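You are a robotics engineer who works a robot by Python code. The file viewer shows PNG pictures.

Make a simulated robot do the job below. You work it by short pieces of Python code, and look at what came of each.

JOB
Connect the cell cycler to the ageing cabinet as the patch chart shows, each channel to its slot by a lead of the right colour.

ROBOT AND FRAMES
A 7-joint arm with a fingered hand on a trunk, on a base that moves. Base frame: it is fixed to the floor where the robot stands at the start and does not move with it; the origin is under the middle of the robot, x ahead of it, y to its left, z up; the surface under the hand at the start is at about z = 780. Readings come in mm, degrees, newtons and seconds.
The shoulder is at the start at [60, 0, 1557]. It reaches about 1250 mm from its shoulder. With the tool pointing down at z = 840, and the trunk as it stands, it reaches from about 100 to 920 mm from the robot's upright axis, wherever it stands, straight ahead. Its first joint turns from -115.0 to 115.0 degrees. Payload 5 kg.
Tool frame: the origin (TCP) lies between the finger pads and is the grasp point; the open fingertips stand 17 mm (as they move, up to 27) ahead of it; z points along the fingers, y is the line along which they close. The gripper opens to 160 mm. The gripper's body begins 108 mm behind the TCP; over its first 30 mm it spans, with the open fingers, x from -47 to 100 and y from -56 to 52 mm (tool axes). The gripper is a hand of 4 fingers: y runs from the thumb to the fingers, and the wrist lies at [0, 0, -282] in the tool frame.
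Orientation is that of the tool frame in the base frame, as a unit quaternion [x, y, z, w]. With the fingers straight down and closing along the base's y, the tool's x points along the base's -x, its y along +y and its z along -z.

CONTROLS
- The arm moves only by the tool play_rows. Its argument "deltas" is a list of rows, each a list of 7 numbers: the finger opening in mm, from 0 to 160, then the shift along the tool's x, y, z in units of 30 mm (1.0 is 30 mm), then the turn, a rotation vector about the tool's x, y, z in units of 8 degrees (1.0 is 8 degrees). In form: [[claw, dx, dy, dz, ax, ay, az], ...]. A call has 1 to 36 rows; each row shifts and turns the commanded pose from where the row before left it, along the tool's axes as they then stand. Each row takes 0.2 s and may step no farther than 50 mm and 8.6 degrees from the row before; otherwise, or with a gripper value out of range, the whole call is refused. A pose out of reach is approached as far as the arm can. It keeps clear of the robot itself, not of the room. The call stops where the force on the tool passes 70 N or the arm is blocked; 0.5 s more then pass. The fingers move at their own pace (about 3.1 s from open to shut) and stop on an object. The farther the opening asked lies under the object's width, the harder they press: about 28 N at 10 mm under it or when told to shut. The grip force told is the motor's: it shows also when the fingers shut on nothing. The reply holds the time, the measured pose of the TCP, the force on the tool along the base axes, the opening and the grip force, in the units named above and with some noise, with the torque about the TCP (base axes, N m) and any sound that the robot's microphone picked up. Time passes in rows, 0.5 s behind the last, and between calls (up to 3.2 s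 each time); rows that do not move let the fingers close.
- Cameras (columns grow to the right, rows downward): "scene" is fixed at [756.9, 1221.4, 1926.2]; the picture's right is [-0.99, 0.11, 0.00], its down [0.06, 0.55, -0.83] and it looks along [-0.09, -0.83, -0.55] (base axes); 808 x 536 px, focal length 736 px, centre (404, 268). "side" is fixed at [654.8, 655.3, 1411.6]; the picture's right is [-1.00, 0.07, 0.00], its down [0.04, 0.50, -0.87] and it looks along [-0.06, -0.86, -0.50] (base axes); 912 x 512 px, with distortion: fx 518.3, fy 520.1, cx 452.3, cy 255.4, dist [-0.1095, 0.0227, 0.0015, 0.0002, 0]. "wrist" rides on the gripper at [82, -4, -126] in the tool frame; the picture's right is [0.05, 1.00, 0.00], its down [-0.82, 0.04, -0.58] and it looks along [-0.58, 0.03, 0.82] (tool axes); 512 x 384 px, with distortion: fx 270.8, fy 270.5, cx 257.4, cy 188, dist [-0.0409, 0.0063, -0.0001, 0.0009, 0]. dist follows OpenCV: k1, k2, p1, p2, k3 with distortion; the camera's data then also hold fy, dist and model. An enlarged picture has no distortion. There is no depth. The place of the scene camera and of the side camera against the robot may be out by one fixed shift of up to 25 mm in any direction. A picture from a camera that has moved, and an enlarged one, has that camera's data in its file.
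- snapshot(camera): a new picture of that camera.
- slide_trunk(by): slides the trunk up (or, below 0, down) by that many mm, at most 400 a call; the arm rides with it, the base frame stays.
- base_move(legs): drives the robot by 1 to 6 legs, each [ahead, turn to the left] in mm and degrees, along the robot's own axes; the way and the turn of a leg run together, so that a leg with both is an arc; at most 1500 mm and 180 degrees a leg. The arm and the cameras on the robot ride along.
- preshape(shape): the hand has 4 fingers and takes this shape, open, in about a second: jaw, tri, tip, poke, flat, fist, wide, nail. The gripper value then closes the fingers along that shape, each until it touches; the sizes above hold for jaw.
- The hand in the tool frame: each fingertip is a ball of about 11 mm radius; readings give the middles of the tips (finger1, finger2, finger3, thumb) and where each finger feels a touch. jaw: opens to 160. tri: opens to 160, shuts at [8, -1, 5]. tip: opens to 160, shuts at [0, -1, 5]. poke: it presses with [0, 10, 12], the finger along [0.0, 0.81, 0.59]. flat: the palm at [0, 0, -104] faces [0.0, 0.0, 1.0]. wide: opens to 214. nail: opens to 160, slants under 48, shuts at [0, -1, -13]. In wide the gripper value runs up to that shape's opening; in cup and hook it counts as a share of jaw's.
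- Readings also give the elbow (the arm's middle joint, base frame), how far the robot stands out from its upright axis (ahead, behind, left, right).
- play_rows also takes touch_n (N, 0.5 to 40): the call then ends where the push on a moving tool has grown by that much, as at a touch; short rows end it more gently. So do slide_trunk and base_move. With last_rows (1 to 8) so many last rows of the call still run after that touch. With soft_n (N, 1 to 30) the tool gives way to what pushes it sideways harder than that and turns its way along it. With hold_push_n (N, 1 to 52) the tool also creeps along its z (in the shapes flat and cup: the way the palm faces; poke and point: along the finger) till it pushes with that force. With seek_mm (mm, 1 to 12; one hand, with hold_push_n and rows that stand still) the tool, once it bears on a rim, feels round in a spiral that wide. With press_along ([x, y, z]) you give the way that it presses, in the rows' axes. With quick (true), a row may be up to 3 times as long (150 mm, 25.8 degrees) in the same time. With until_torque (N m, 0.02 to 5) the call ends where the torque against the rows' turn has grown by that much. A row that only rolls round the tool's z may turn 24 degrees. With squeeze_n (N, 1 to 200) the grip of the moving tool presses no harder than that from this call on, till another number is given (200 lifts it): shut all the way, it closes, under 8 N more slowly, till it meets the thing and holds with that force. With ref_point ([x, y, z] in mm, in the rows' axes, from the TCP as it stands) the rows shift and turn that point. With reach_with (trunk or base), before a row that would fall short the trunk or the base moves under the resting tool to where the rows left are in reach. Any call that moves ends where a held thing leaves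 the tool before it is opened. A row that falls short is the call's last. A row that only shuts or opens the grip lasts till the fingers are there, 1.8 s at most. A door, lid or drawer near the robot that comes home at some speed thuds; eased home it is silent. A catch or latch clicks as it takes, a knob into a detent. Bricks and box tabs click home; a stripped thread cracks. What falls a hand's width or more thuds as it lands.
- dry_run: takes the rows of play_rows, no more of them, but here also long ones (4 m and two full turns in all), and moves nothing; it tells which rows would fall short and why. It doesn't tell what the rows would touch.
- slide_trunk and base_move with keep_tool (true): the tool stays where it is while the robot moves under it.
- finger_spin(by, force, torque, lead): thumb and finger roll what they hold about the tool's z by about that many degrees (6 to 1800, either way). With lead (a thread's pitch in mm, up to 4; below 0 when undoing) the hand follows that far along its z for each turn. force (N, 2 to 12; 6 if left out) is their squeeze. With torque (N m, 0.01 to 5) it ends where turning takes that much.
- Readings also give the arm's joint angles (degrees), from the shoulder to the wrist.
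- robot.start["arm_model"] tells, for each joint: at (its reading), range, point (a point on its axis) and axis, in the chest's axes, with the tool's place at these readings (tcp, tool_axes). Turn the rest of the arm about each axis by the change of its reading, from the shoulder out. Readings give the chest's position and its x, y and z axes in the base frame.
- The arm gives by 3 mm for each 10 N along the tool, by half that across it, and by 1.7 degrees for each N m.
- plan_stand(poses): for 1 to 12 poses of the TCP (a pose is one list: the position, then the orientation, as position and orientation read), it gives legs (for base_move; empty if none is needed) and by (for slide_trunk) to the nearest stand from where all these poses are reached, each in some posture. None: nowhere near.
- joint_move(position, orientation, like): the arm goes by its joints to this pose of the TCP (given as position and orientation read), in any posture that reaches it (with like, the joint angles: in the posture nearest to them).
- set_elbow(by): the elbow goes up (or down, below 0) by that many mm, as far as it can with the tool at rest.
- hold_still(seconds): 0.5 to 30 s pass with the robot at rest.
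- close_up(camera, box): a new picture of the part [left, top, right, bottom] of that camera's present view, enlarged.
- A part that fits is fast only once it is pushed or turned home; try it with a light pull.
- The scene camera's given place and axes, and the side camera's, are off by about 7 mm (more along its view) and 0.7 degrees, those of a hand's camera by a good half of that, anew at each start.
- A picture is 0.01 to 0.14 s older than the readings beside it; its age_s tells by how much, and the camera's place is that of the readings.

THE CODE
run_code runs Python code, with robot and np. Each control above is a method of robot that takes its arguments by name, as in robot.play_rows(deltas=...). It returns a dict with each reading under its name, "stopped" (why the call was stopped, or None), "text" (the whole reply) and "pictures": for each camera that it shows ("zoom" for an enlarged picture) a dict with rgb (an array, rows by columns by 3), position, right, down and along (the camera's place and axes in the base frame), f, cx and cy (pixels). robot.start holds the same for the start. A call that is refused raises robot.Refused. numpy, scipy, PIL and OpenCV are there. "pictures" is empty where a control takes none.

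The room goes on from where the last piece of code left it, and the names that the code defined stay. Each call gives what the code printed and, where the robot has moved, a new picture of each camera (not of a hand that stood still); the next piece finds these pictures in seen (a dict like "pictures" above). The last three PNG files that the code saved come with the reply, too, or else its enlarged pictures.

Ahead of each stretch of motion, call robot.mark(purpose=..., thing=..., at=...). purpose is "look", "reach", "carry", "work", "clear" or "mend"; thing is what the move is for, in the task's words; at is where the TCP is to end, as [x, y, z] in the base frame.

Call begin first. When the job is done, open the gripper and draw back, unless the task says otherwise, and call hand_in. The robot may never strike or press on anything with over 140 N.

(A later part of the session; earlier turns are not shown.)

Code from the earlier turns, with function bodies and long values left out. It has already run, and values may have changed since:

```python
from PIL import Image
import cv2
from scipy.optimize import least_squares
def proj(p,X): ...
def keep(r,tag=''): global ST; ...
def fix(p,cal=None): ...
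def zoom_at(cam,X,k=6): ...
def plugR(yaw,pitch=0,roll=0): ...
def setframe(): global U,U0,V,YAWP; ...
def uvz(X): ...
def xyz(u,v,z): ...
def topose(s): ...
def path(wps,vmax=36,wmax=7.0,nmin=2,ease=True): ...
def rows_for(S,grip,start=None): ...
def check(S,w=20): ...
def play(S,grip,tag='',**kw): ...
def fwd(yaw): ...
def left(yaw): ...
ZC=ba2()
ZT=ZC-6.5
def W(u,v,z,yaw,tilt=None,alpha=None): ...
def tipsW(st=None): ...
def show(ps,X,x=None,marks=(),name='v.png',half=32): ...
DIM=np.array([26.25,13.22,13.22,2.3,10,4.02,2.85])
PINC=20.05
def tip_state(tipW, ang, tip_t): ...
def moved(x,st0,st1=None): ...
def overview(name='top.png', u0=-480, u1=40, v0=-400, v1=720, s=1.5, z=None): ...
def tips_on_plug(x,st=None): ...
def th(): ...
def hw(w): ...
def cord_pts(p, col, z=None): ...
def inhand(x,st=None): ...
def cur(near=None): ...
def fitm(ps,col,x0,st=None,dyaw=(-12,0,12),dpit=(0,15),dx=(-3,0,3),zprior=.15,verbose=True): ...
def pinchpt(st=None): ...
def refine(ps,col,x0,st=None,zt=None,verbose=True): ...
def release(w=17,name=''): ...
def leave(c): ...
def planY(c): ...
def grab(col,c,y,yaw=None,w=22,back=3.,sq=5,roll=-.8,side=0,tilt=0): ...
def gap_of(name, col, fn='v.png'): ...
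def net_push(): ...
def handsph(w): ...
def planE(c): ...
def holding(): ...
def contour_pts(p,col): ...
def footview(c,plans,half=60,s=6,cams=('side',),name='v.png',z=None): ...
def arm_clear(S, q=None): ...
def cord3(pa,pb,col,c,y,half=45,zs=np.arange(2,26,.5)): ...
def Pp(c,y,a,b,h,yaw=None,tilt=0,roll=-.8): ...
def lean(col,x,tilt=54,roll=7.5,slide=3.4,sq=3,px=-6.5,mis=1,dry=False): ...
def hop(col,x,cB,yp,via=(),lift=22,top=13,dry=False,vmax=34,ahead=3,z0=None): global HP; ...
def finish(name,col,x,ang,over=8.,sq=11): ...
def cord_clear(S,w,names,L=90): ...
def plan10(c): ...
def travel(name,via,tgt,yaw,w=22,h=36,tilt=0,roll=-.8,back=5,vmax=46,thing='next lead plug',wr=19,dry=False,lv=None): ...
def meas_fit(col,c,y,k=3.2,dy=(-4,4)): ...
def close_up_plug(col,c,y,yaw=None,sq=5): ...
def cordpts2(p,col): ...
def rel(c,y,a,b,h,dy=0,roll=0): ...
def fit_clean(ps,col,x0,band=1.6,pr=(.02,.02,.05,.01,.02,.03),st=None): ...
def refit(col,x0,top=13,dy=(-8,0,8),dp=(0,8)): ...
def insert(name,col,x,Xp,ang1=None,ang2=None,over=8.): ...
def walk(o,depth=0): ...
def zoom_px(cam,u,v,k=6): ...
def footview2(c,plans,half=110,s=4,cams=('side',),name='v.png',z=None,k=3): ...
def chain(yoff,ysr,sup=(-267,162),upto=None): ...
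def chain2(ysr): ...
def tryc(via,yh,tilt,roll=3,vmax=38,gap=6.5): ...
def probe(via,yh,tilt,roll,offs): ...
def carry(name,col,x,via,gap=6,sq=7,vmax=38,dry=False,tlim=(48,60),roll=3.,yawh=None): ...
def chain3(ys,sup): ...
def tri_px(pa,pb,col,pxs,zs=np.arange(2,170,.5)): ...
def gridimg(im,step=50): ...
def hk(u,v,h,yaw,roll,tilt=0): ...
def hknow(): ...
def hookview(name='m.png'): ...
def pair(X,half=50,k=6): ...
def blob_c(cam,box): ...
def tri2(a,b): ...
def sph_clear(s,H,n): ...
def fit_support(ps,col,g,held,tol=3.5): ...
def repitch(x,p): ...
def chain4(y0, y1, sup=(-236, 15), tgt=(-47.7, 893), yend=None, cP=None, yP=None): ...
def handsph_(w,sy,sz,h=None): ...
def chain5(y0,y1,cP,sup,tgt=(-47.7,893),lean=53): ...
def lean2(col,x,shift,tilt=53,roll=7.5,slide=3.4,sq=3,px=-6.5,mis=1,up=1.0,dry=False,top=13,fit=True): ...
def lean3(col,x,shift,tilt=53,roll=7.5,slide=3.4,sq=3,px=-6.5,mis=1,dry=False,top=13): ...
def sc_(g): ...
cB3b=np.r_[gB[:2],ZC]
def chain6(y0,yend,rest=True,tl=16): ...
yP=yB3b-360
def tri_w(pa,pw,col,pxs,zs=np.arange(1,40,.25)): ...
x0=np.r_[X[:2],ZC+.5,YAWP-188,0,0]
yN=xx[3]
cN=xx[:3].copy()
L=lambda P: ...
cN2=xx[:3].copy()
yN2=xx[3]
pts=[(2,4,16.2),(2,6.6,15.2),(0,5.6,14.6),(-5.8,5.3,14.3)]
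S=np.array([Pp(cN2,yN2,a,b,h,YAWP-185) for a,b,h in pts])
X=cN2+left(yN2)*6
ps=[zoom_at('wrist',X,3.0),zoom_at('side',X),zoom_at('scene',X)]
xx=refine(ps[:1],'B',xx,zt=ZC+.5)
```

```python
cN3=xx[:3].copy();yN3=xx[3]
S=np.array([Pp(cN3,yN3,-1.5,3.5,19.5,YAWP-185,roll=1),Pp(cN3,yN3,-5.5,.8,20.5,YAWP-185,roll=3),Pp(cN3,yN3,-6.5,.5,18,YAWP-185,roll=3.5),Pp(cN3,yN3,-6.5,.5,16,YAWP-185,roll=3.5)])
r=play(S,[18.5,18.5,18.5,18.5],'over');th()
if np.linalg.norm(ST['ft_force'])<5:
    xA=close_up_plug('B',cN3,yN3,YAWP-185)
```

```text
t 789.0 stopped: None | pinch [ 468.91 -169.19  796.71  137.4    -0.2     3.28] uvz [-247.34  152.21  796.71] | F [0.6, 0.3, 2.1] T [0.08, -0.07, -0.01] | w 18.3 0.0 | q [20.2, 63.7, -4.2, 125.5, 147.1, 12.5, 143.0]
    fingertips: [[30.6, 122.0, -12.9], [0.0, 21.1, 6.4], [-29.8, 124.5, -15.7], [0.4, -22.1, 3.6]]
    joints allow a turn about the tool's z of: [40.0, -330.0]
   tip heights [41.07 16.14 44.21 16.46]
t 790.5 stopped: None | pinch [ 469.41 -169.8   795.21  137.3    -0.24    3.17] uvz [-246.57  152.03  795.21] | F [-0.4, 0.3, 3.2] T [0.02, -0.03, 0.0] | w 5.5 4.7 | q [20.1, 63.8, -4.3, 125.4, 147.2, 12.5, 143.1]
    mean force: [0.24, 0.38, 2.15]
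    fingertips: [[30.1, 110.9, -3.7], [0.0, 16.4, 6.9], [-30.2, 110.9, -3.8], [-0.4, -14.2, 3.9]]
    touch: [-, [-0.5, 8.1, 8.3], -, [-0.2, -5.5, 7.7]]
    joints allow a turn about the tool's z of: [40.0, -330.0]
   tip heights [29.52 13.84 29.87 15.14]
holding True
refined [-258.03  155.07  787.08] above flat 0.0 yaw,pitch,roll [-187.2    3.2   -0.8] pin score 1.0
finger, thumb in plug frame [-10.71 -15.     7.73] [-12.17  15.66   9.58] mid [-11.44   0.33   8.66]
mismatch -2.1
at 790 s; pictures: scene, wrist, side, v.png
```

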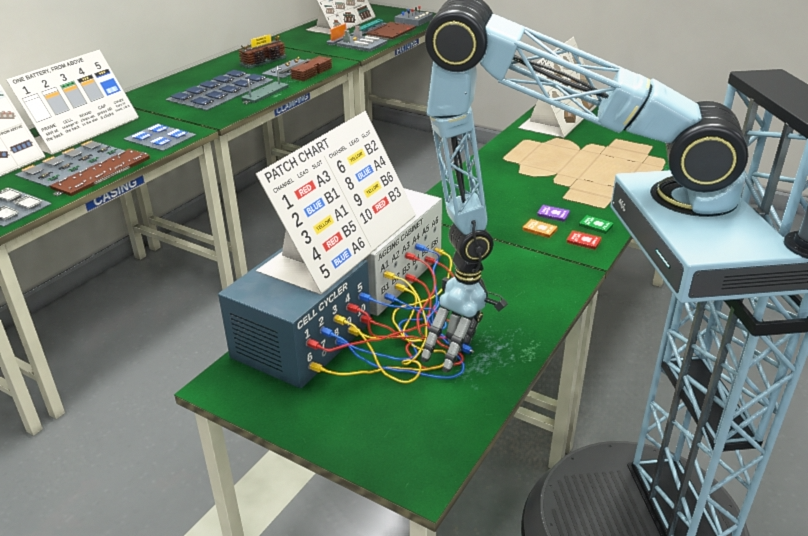

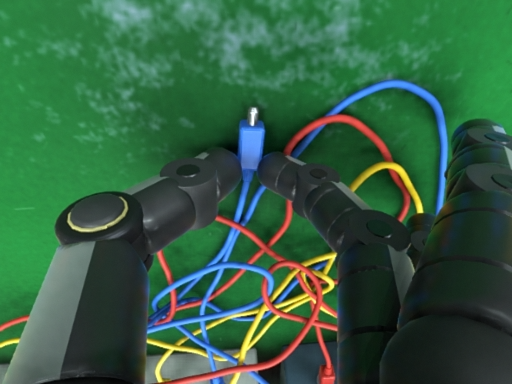

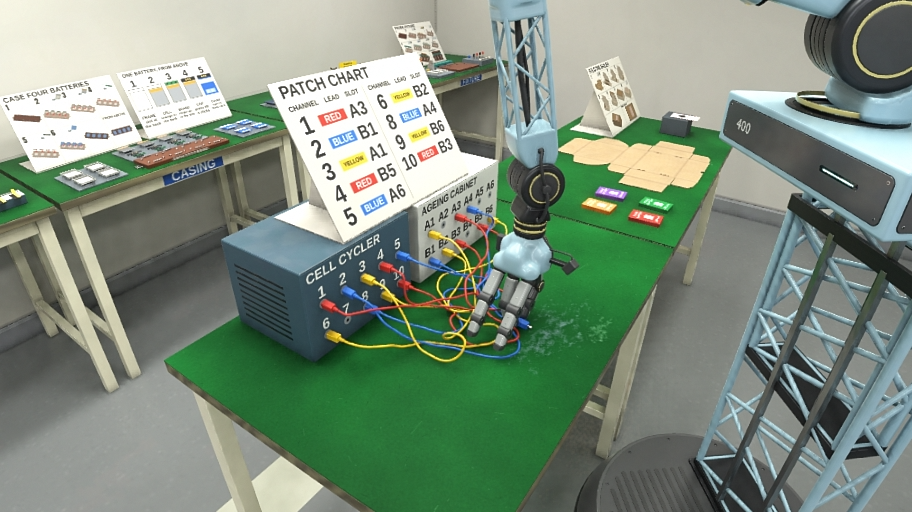

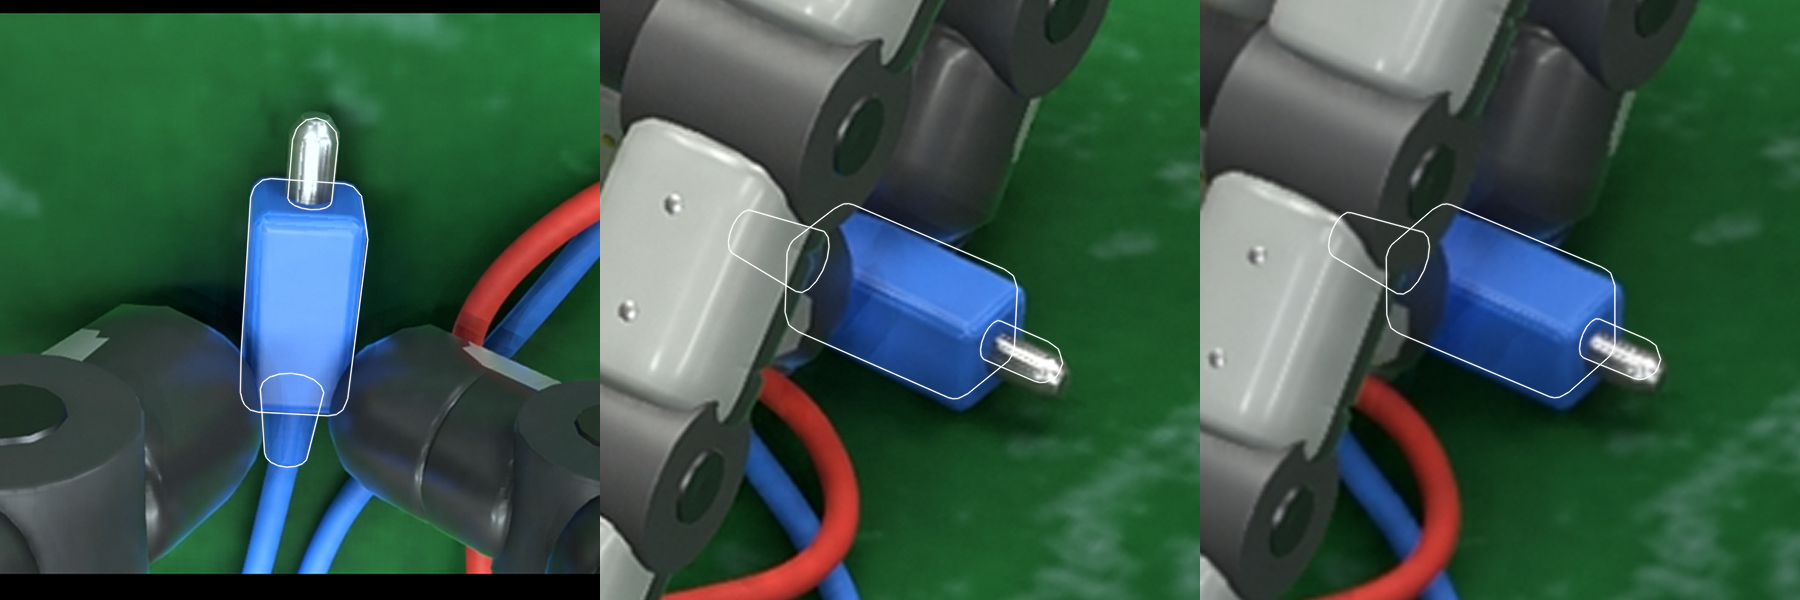

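```python
cN4=xA[:3].copy();yN4=xA[3]
c=cur(yN4);f=fwd(yN4)
S=np.array([c+np.r_[0,0,1.2,0,0,0],c+np.r_[f*3+left(yN4)*.8+[0,0,2.6],-.5,0,-1],c+np.r_[f*5.6+left(yN4)*1.2+[0,0,1.8],-1,0,-1.5],c+np.r_[f*5.6+left(yN4)*1.2+[0,0,.3],-1,0,-1.5]])
r=play(S,14.5,'shift');th();print((pinchpt()-cN4)@np.c_[f,left(yN4)])
if np.linalg.norm(ST['ft_force'])<5:
    xA=close_up_plug('B',cN4,yN4,cur(yN4)[3])
```

```text
t 791.7 stopped: None | pinch [ 464.55 -165.48  795.9   136.21   -0.27    2.09] uvz [-253.06  152.49  795.9 ] | F [0.2, -0.4, 0.8] T [0.01, -0.04, 0.01] | w 13.7 0.0 | q [18.0, 63.9, -5.3, 126.0, 149.1, 12.8, 143.8]
    fingertips: [[29.9, 124.7, -14.6], [0.4, 17.9, 7.2], [-30.2, 123.8, -14.3], [0.3, -20.4, 3.6]]
    joints allow a turn about the tool's z of: [40.0, -320.0]
   tip heights [39.5  13.97 39.46 16.18]
[-4.93  3.18]
t 793.6 stopped: None | pinch [ 464.55 -165.58  795.6   136.21   -0.27    2.09] uvz [-253.    152.41  795.6 ] | F [0.0, 0.0, 3.4] T [0.01, 0.02, 0.02] | w 5.6 4.8 | q [18.0, 64.0, -5.3, 125.9, 149.1, 12.8, 143.8]
    mean force: [0.01, 0.03, 3.05]
    fingertips: [[30.0, 101.1, 0.9], [0.3, 15.0, 7.1], [-29.2, 101.2, 0.7], [0.0, -15.7, 3.4]]
    touch: [-, [0.0, 7.5, 6.7], -, [-1.2, -5.8, 6.9]]
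    joints allow a turn about the tool's z of: [40.0, -320.0]
   tip heights [22.86 13.67 23.34 16.25]
holding True
refined [-259.77  153.36  787.08] above flat 0.0 yaw,pitch,roll [-186.9    2.1    0.2] pin score 1.0
finger, thumb in plug frame [ -6.08 -14.9    7.46] [-6.66 15.92  9.94] mid [-6.37  0.51  8.7 ]
mismatch -0.7
at 794 s; pictures: scene, wrist, side, v.png
```

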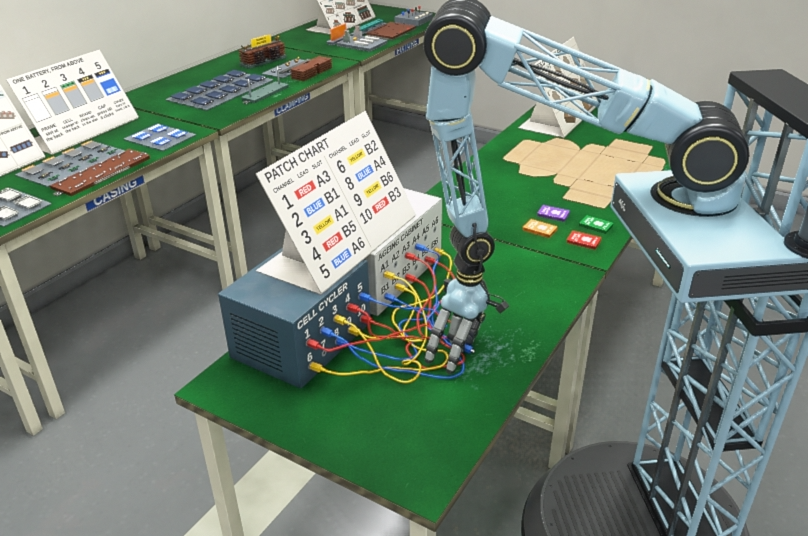

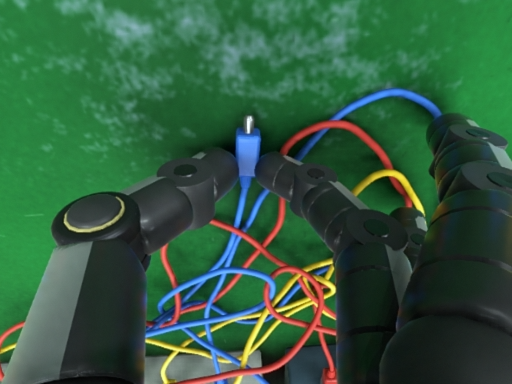

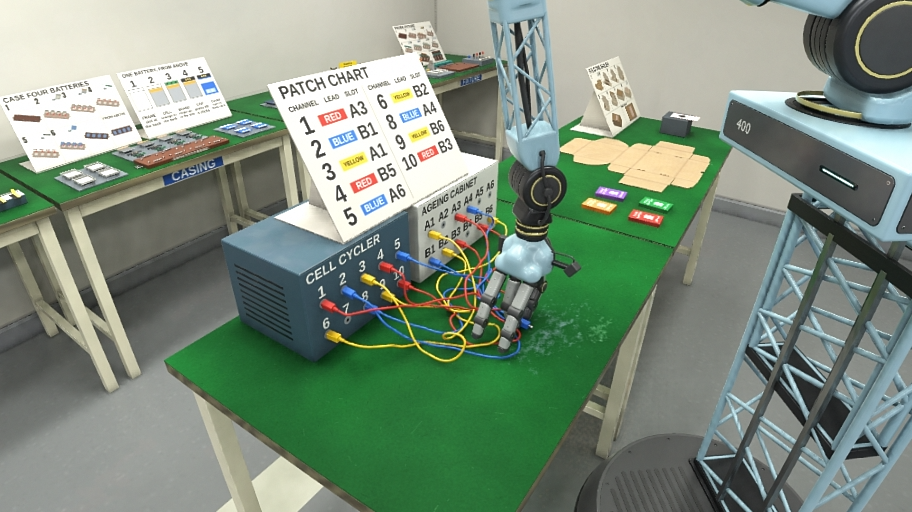

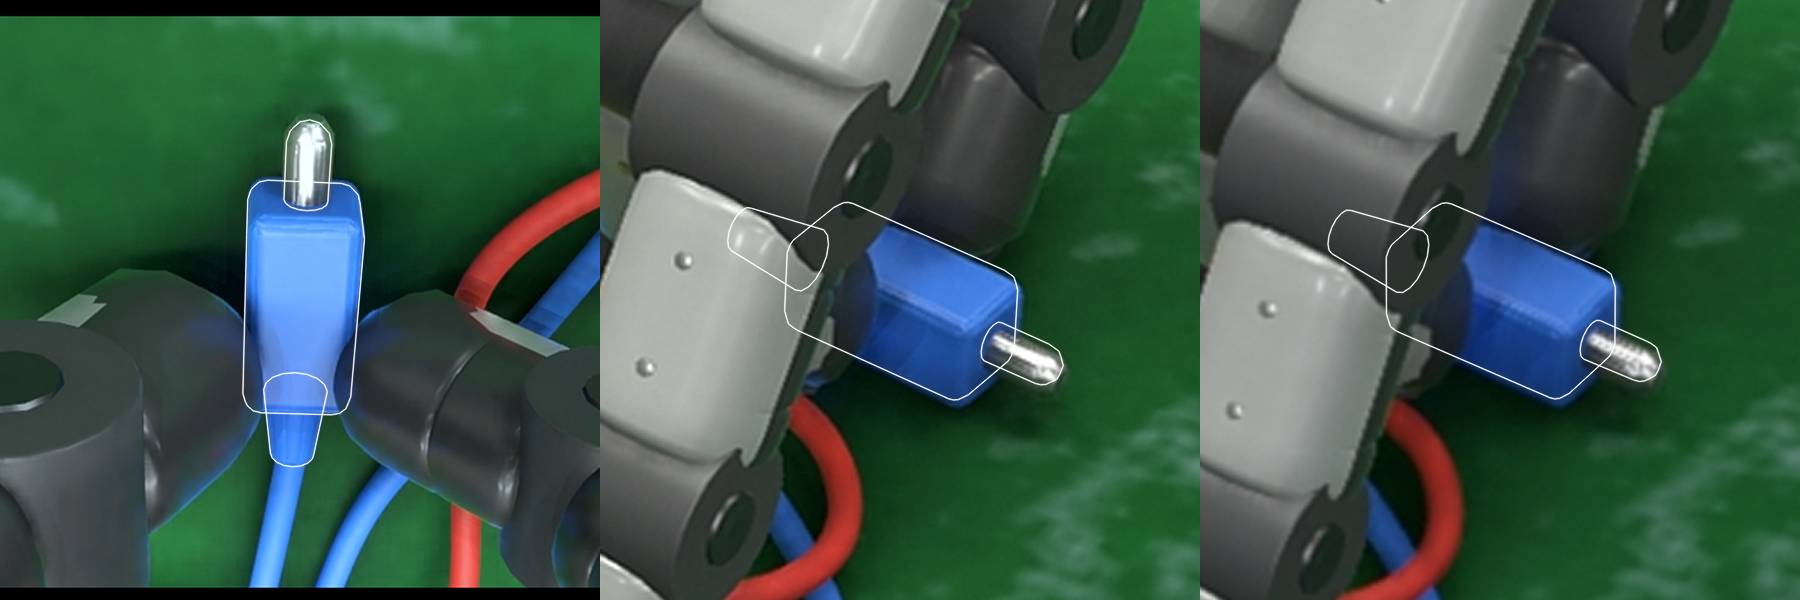

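```python
xA[4:]=0
X=xyz(-268,250,ZT+2)
pa,pb=zoom_at('side',X,6),zoom_at('scene',X,6);pw=zoom_at('wrist',xyz(-285,225,ZT),2.5)
import itertools
im=np.full((900,900,3),30,np.uint8);s=6
def P2(P): a=uvz(P);return np.c_[(320-a[:,1])*s,(-190-a[:,0])*s].astype(int)
for p,k in ((pa,1),(pb,.75),(pw,.5)):
    for col,z,rgb in (('B',2.2,(60,140,255)),('R',4,(255,60,60)),('Y',8,(255,230,0))):
        P=cord_pts(p,col,ZT+z)
        for u,v in P2(P):
            if 0<=u<900 and 0<=v<900: cv2.circle(im,(u,v),1,tuple(int(c*k) for c in rgb) if k>.5 else (255,255,255),-1)
for v in range(180,330,20): cv2.line(im,((320-v)*s,0),((320-v)*s,900),(70,70,70),1);cv2.putText(im,str(v),((320-v)*s+2,12),0,.45,(255,255,255),1)
for u in range(-340,-190,20): cv2.line(im,(0,(-190-u)*s),(900,(-190-u)*s),(70,70,70),1);cv2.putText(im,str(u),(2,(-190-u)*s-2),0,.45,(255,255,255),1)
Image.fromarray(np.hstack([im,cv2.resize(pa['rgb'][:,200:714],(900,900))])).save('z.png')
```

```text
at 794 s; pictures: z.png
```

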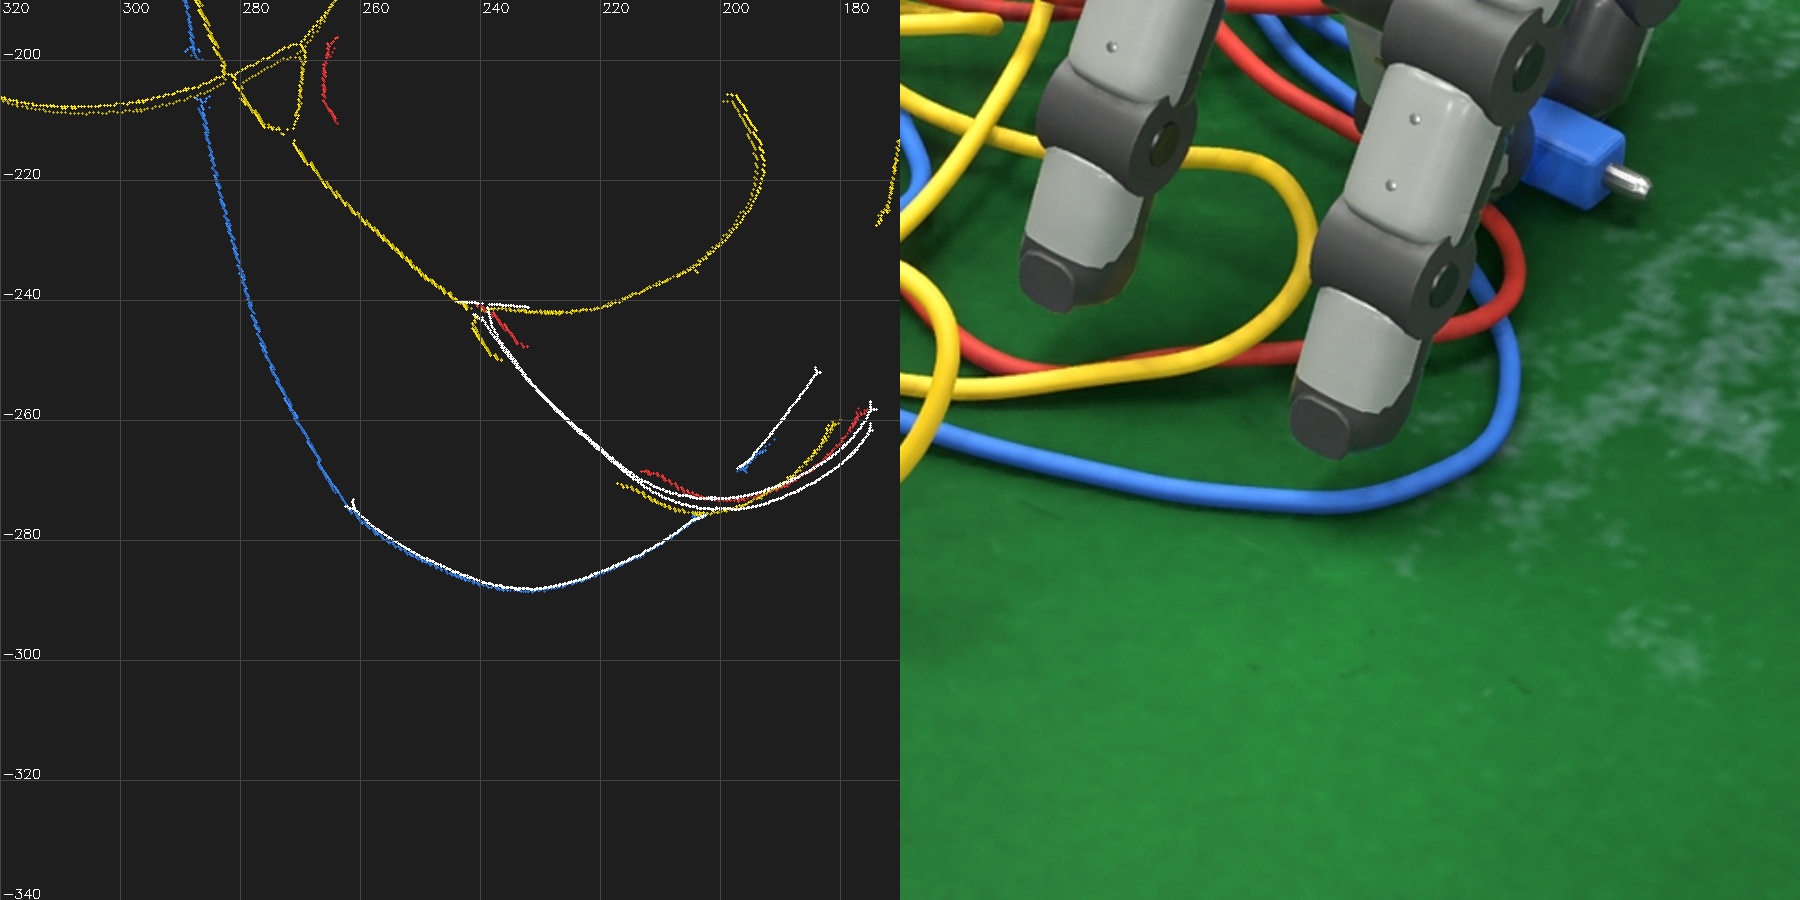

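```python
c=cur(xA[3]);s0=c.copy();s0[2]+=13;s0[5]=2
cC=xyz(-263.5,268.2,ZC);yC=YAWP-151.6
m0=xA[3]-c[3];ct=inhand(xA)
sE=tip_state(cC+[0,0,9],np.array([yC-m0,0,1.]),ct);sE[2]=c[2]+9
s2=sE.copy();s2[2]+=8;s2[:3]+=-U*6-V*9
S=path([c,s0,W(-262,154,ZT+36,YAWP-184,0,2),W(-284,180,ZT+45,YAWP-170,0,1.5),W(-280,235,ZT+42,YAWP-155,0,1),s2,sE],vmax=18,wmax=6)
print(len(S),check(S));assert 'every row' in robot.dry_run(deltas=rows_for(S,0))['text']
robot.mark(purpose='carry',thing='blue lead plug, rested on a cord to deepen the pinch',at=topose(sE)[0].tolist())
stA=ST;r=play(S,0,'hop',squeeze_n=5);th();print('holding',holding())
x=moved(xA,stA)
ps=[zoom_at('wrist',x[:3],3.0),zoom_at('side',x[:3]),zoom_at('scene',x[:3])]
if holding():
    x=fitm(ps[:1],'B',x,ST,dyaw=(-8,0,8),dpit=(0,10),dx=(-2,2),zprior=.3,verbose=False);x=refine(ps[:1],'B',x,zt=ZC+9.5);tips_on_plug(x)
show(ps,x[:3],x,half=45)
```

```text
12 [188.73 202.34   8.4 ]
t 796.0 stopped: stopped in row 10: the held thing left the tool; the commanded pose is now the measured one | pinch [ 497.2   -82.64  820.4  -191.37    0.18    0.67] uvz [-277.77  238.03  820.4 ] | F [0.4, 0.3, -0.3] T [-0.02, 0.01, -0.05] | w 0.2 5.3 | q [5.6, 60.8, -5.4, 125.9, 140.0, 8.2, 132.7]
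    fingertips: [[29.9, 122.9, -14.3], [-0.7, 9.0, 6.9], [-30.3, 122.1, -14.2], [0.8, -10.9, 4.9]]
    joints allow a turn about the tool's z of: [60.0, -360.0]
   tip heights [60.86 38.22 60.56 39.99]
holding False
at 796 s; pictures: scene, wrist, side, v.png
```

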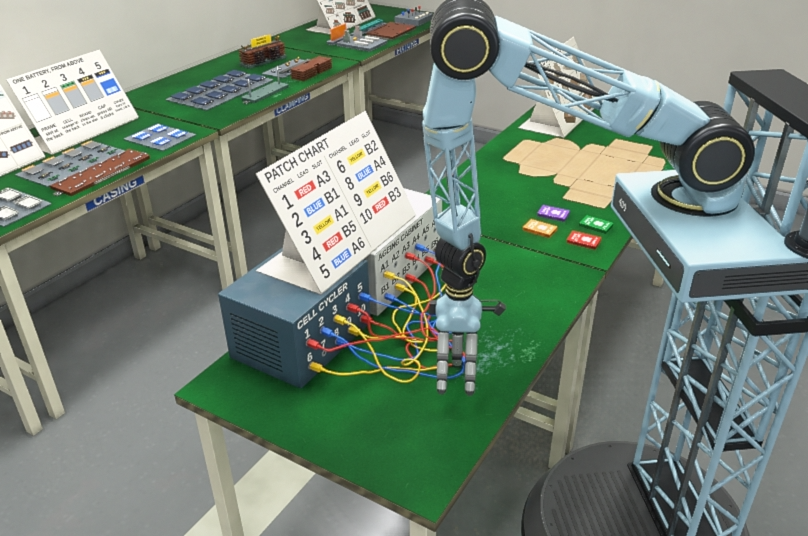

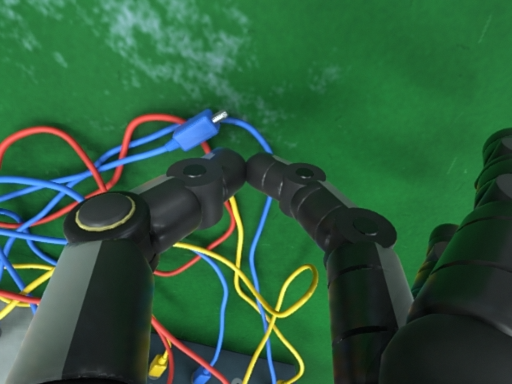

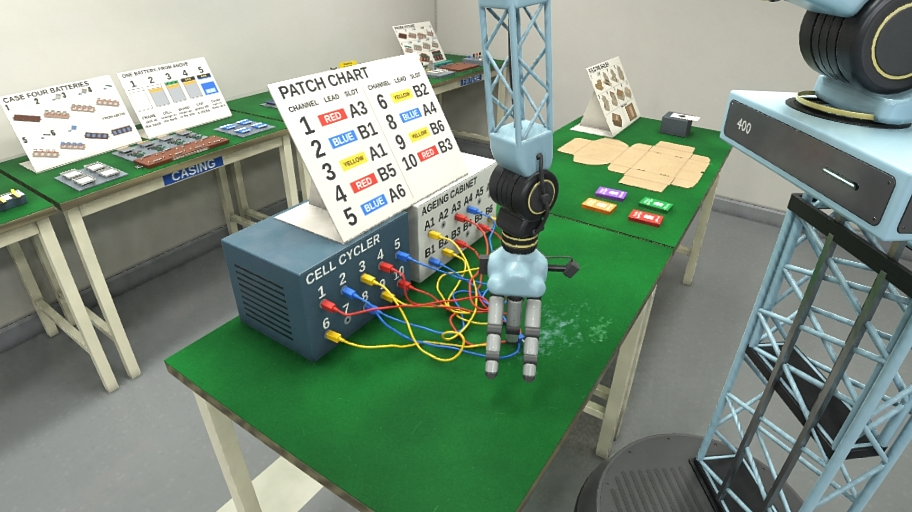

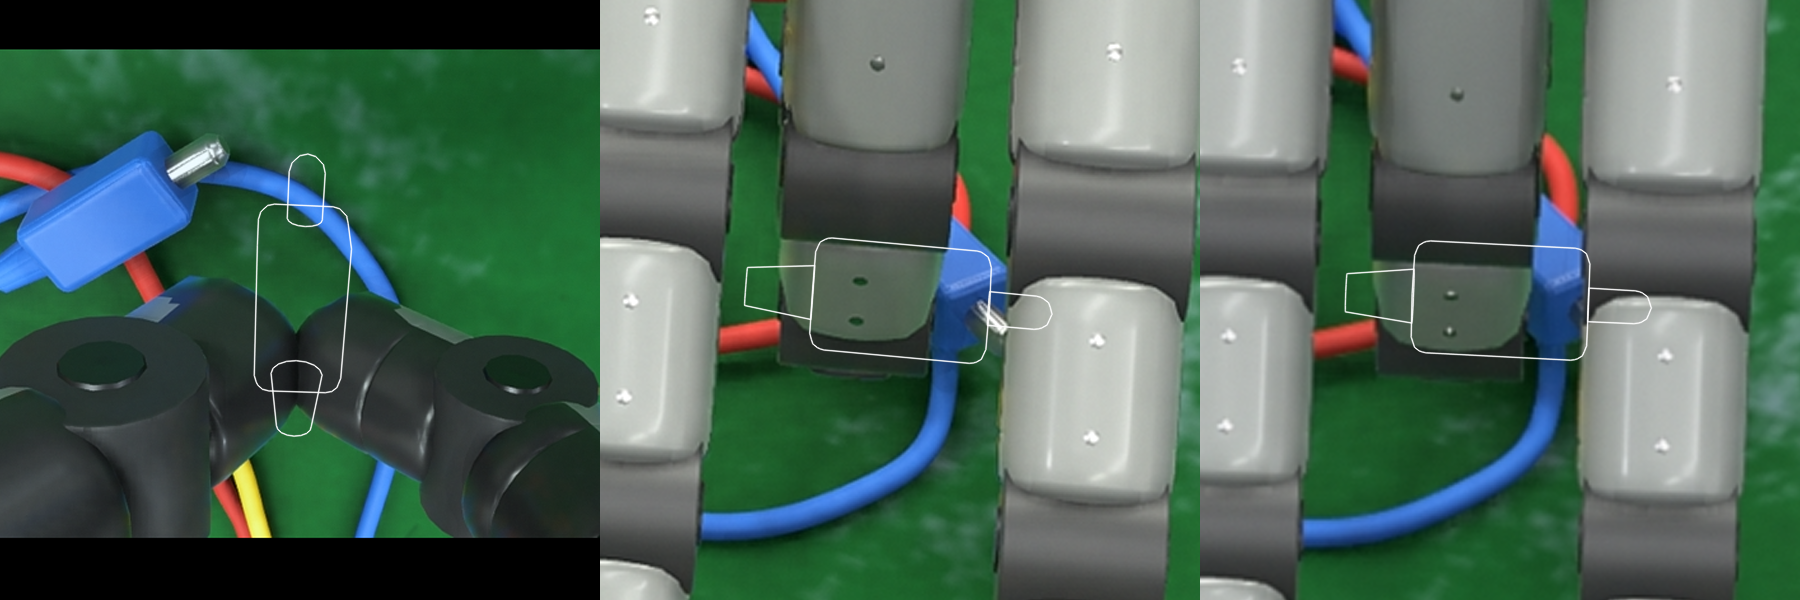

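```python
import inspect
pw=dict(robot.snapshot(camera='wrist')['pictures']['wrist'],cam='wrist')
Image.fromarray(pw['rgb']).resize((1024,768),Image.BICUBIC).save('w.png')
X=xyz(-270,205,ZC+3)
ps=[zoom_at('wrist',X,3.2),zoom_at('side',X),zoom_at('scene',X)]
show(ps,X,None,half=45)
overview()
print(uvz(cur()[:3]),cur(-191)[3:],ST['opening'] if 'opening' in ST else list(ST.keys()))
```

```text
[-277.77  238.03  820.4 ] [-191.37    0.18    0.67] ['stopped', 'text', 'clock', 'position', 'orientation', 'ft_force', 'ft_torque', 'grip_width', 'grasp_force', 'shape', 'fingertips', 'joint angles', 'elbow', "joints allow a turn about the tool's z of", 'trunk travel left (down, up)', 'robot x, y, heading', 'stands out', 'chest position', 'chest axes', 'stopped in row 10']
at 796 s; pictures: w.png, v.png, top.png
```

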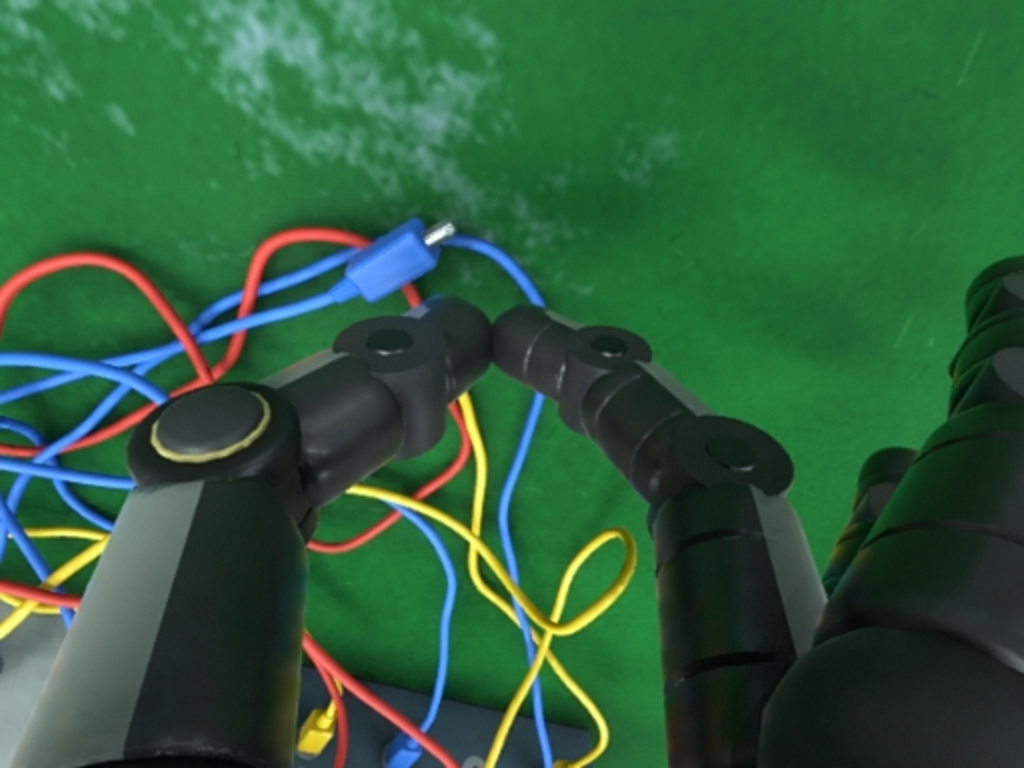

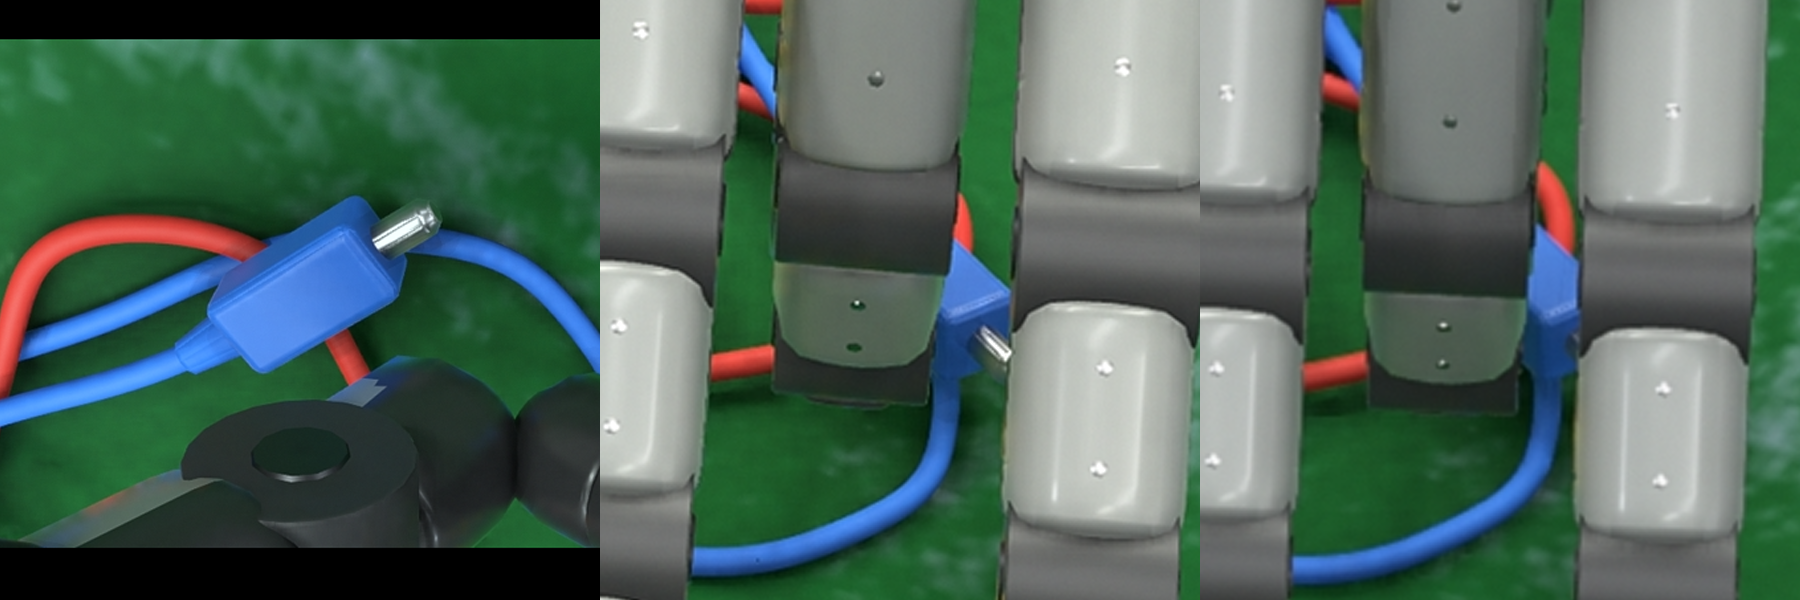

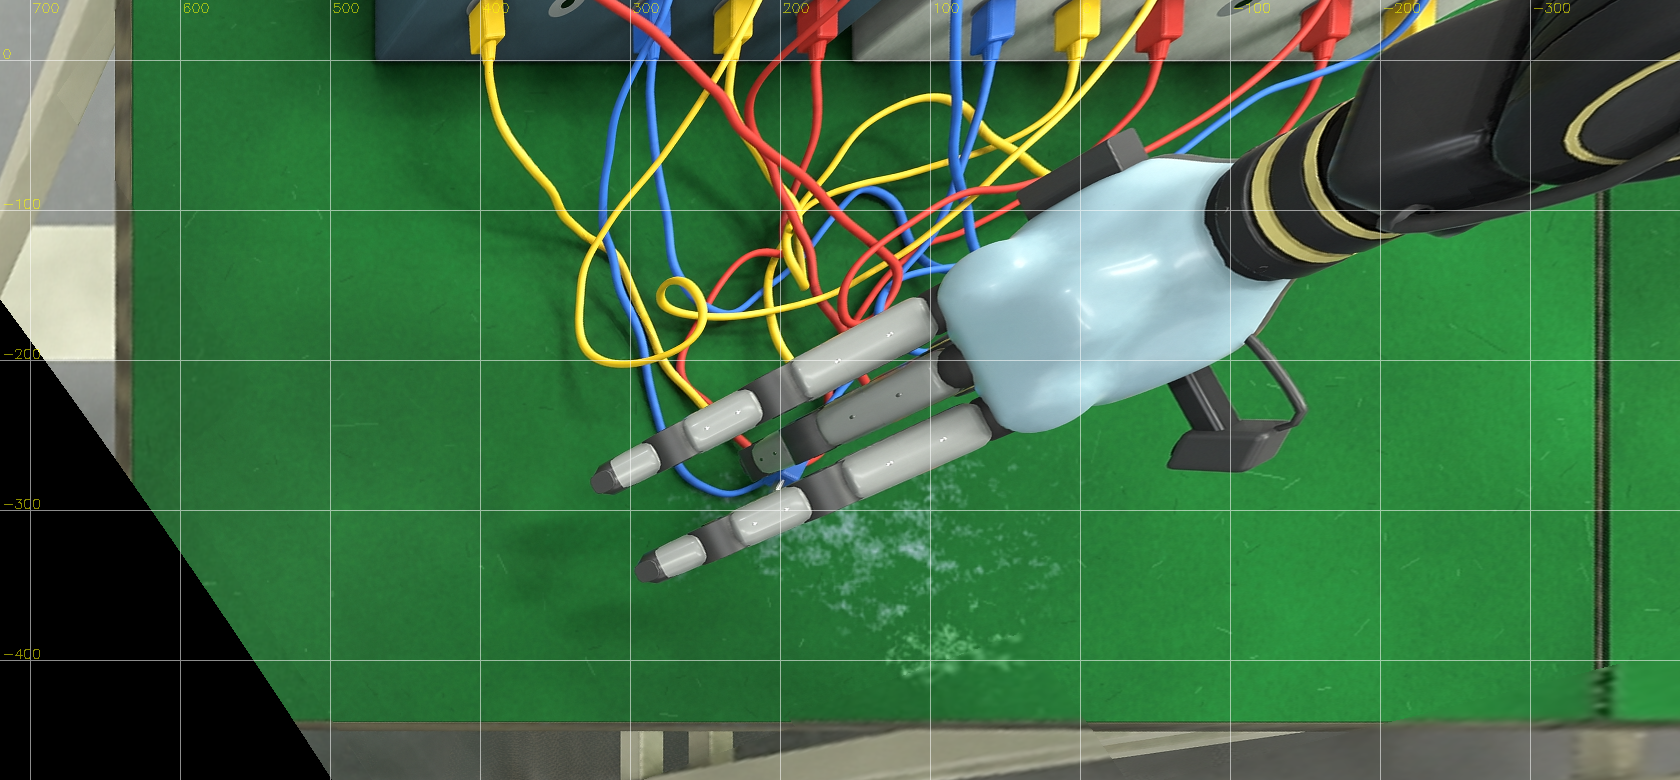

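```python
print(ST['text'][:1500])
Xg=xyz(-268,198,ZC+4)
ps=[zoom_at('wrist',Xg,4),zoom_at('side',Xg),zoom_at('scene',Xg)]
best=[]
for roll in (-30,0,30):
    for yaw in (140,152):
        x0=np.r_[xyz(-268,200,ZC+4),YAWP+yaw,12,roll]
        try:
            x=fitm(ps[:1],'B',x0,ST,dyaw=(0,),dpit=(0,),dx=(-3,3),zprior=.15)
            best.append(x)
        except Exception as e: print(e)
```

```text
clock: 796.0
position: [497.2, -82.7, 825.6]
orientation: [0.099, 0.995, 0.006, -0.001]
ft_force: [0.4, 0.3, -0.3]
ft_torque: [-0.02, 0.01, -0.05]
grip_width: 0.2
grasp_force: 5.3
shape: tip
fingertips: [[29.9, 122.9, -14.3], [-0.7, 9.0, 6.9], [-30.3, 122.1, -14.2], [0.8, -10.9, 4.9]]
joint angles: [5.6, 60.8, -5.4, 125.9, 140.0, 8.2, 132.7]
elbow: [512.3, -51.5, 1568.8]
joints allow a turn about the tool's z of: [60.0, -360.0]
trunk travel left (down, up): [-716.0, 274.0]
robot x, y, heading: [2.1, 1.5, -0.0]
stands out: [602.0, 310.0, 350.0, 350.0]
chest position: [-1.0, 0.2, 1360.8]
chest axes: [[1.0, 0.0001, 0.0003], [-0.0001, 1.0, 0.0001], [-0.0003, -0.0001, 1.0]]
stopped in row 10: the held thing left the tool; the commanded pose is now the measured one
fit [-278.74  199.14  814.99] above flat 27.9 yaw,pitch,roll [145.3  21.9 -15. ] inliers 53 [283]
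fit [-270.1   204.77  786.72] above flat -0.4 yaw,pitch,roll [143.9 -16.5 -46.2] inliers 92 [269]
fit [-280.3   199.8   816.43] above flat 29.4 yaw,pitch,roll [144.3  15.2 -15.1] inliers 50 [286]
fit [-269.52  204.84  785.1 ] above flat -2.0 yaw,pitch,roll [144.8 -15.6  15.9] inliers 87 [273]
fit [-274.7   202.71  798.17] above flat 11.1 yaw,pitch,roll [132.5 -22.9  -2.6] inliers 48 [287]
fit [-268.16  204.72  783.27] above flat -3.8 yaw,pitch,roll [146.6  -9.5  38. ] inliers 85 [269]
at 796 s; pictures: 2599_zoom.png, 2600_zoom.png, 2601_zoom.png
```

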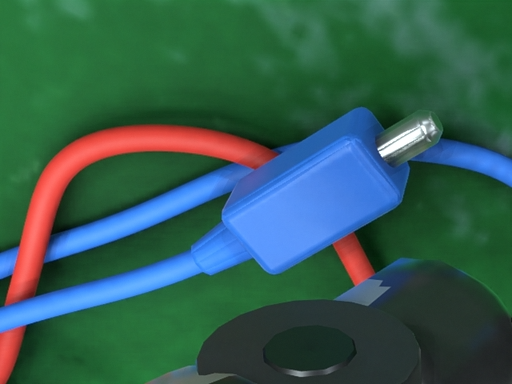

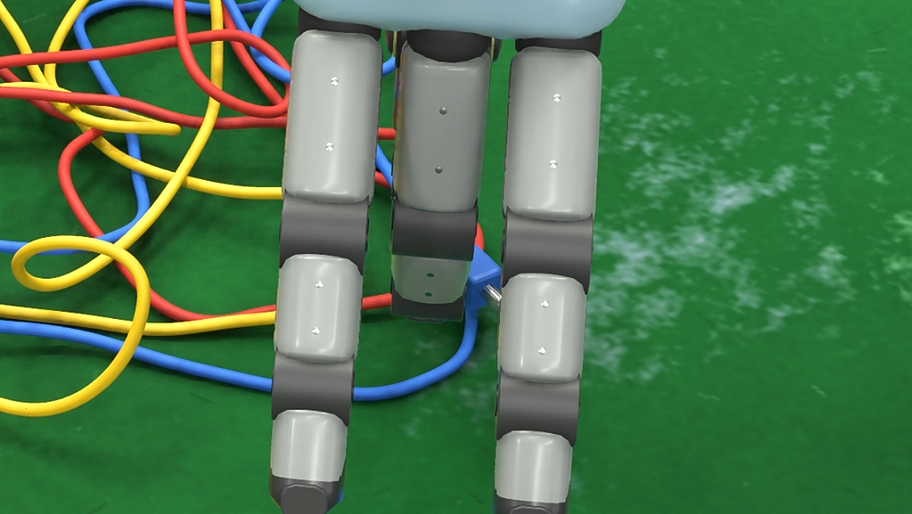

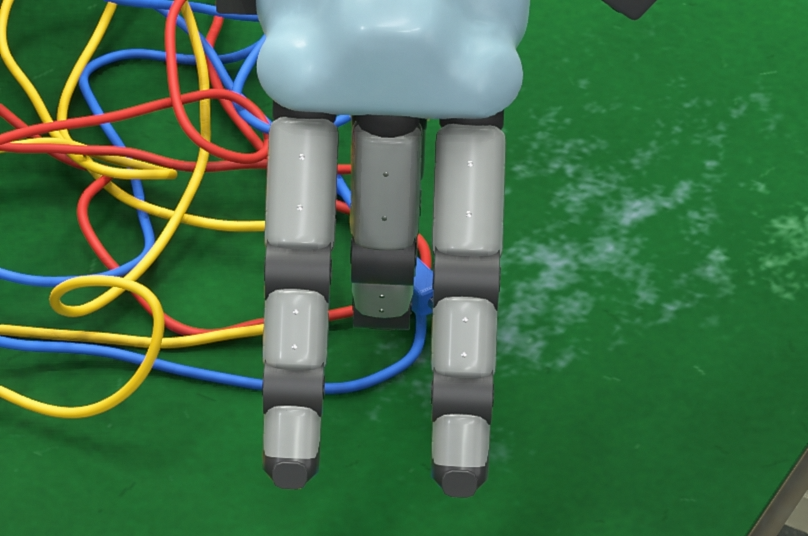

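```python
print(PINC)
show(ps,Xg,None,half=24)
```

```text
20.05
at 796 s; pictures: v.png
```

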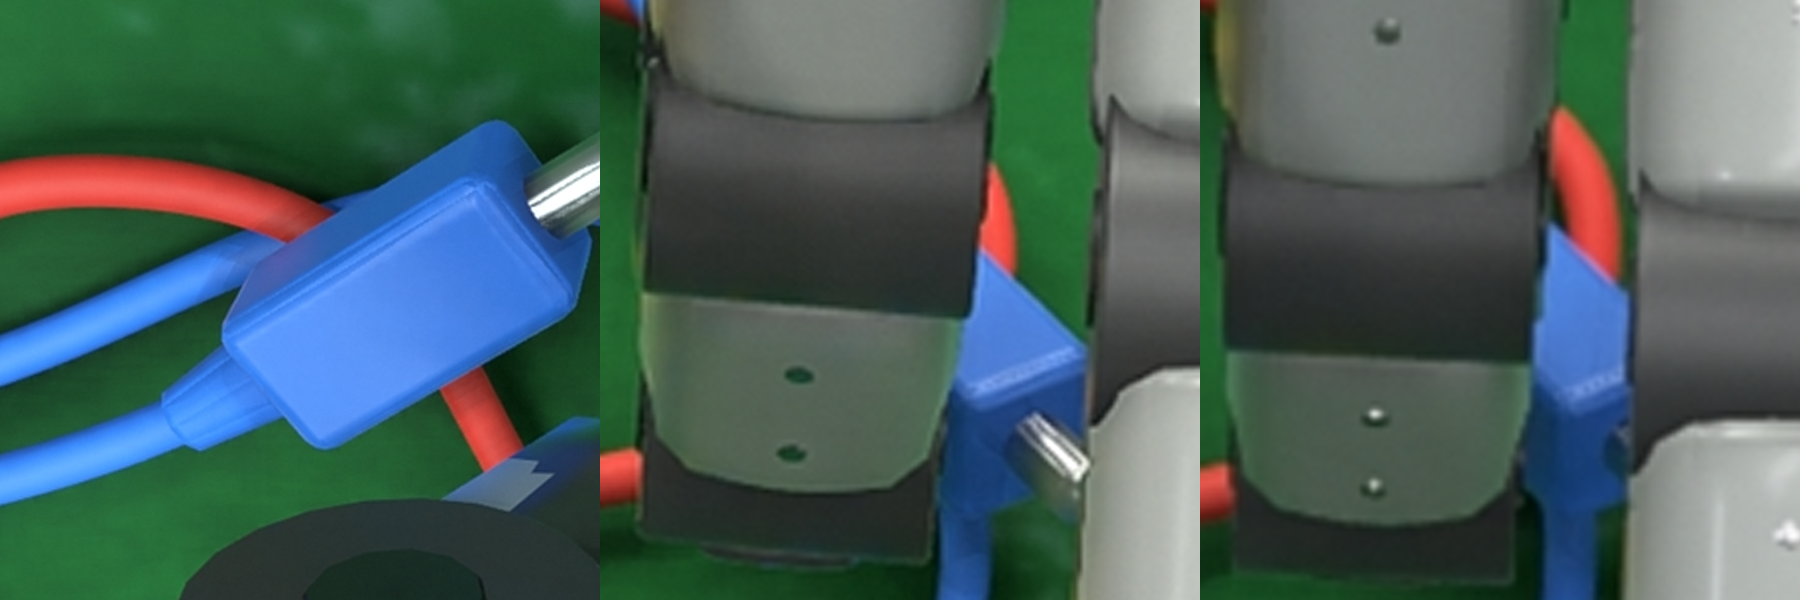

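```python
print(DIM)
a,b,c_=DIM[0]/2-.4,DIM[1]/2-.4,DIM[2]/2-.4
Qb=[fix(p['big']) for p in ps]
obs=[(0,[-a,b,c_],(221,335)),(0,[a,b,c_],(477,176)),(0,[a,-b,c_],(577,305)),(0,[-a,-b,c_],(322,450)),(0,[a,b,-c_],(501,120)),(0,[a,-b,-c_],(591,240)),
     (1,[a,b,c_],(486,352)),(1,[a,-b,c_],(362,395)),(1,[13,0,0],(428,432)),(2,[a,-b,c_],(362,400))]
def f(y):
    R=plugR(*y[3:]);return np.concatenate([(proj(Qb[i],y[:3]+R@np.array(P))[0]-uv)/12.5 for i,P,uv in obs])
s=least_squares(f,np.r_[Xg,YAWP+148,10,0],loss='soft_l1',f_scale=.5);x=s.x
print(uvz(x[:3]),x[2]-ZC,x[3:]-[YAWP,0,0],s.fun.round(1))
x2=refine(ps,'B',x)
show(ps,x2[:3],x2,half=28)
```

```text
[26.25 13.22 13.22  2.3  10.    4.02  2.85]
[-274.56  205.21  793.59] 6.513280984857033 [151.1    3.37   0.39] [-0.6  0.1 -0.2 -0.3  0.   0.2 -0.1  0.6  0.2 -0.9  0.6 -0.1  0.6 -0.3 -0.1  0.  -0.2  0.5 -0.5 -0. ]
refined [-273.77  204.77  793.56] above flat 6.5 yaw,pitch,roll [151.3   7.7   3.7] pin score 0.99
at 796 s; pictures: v.png
```

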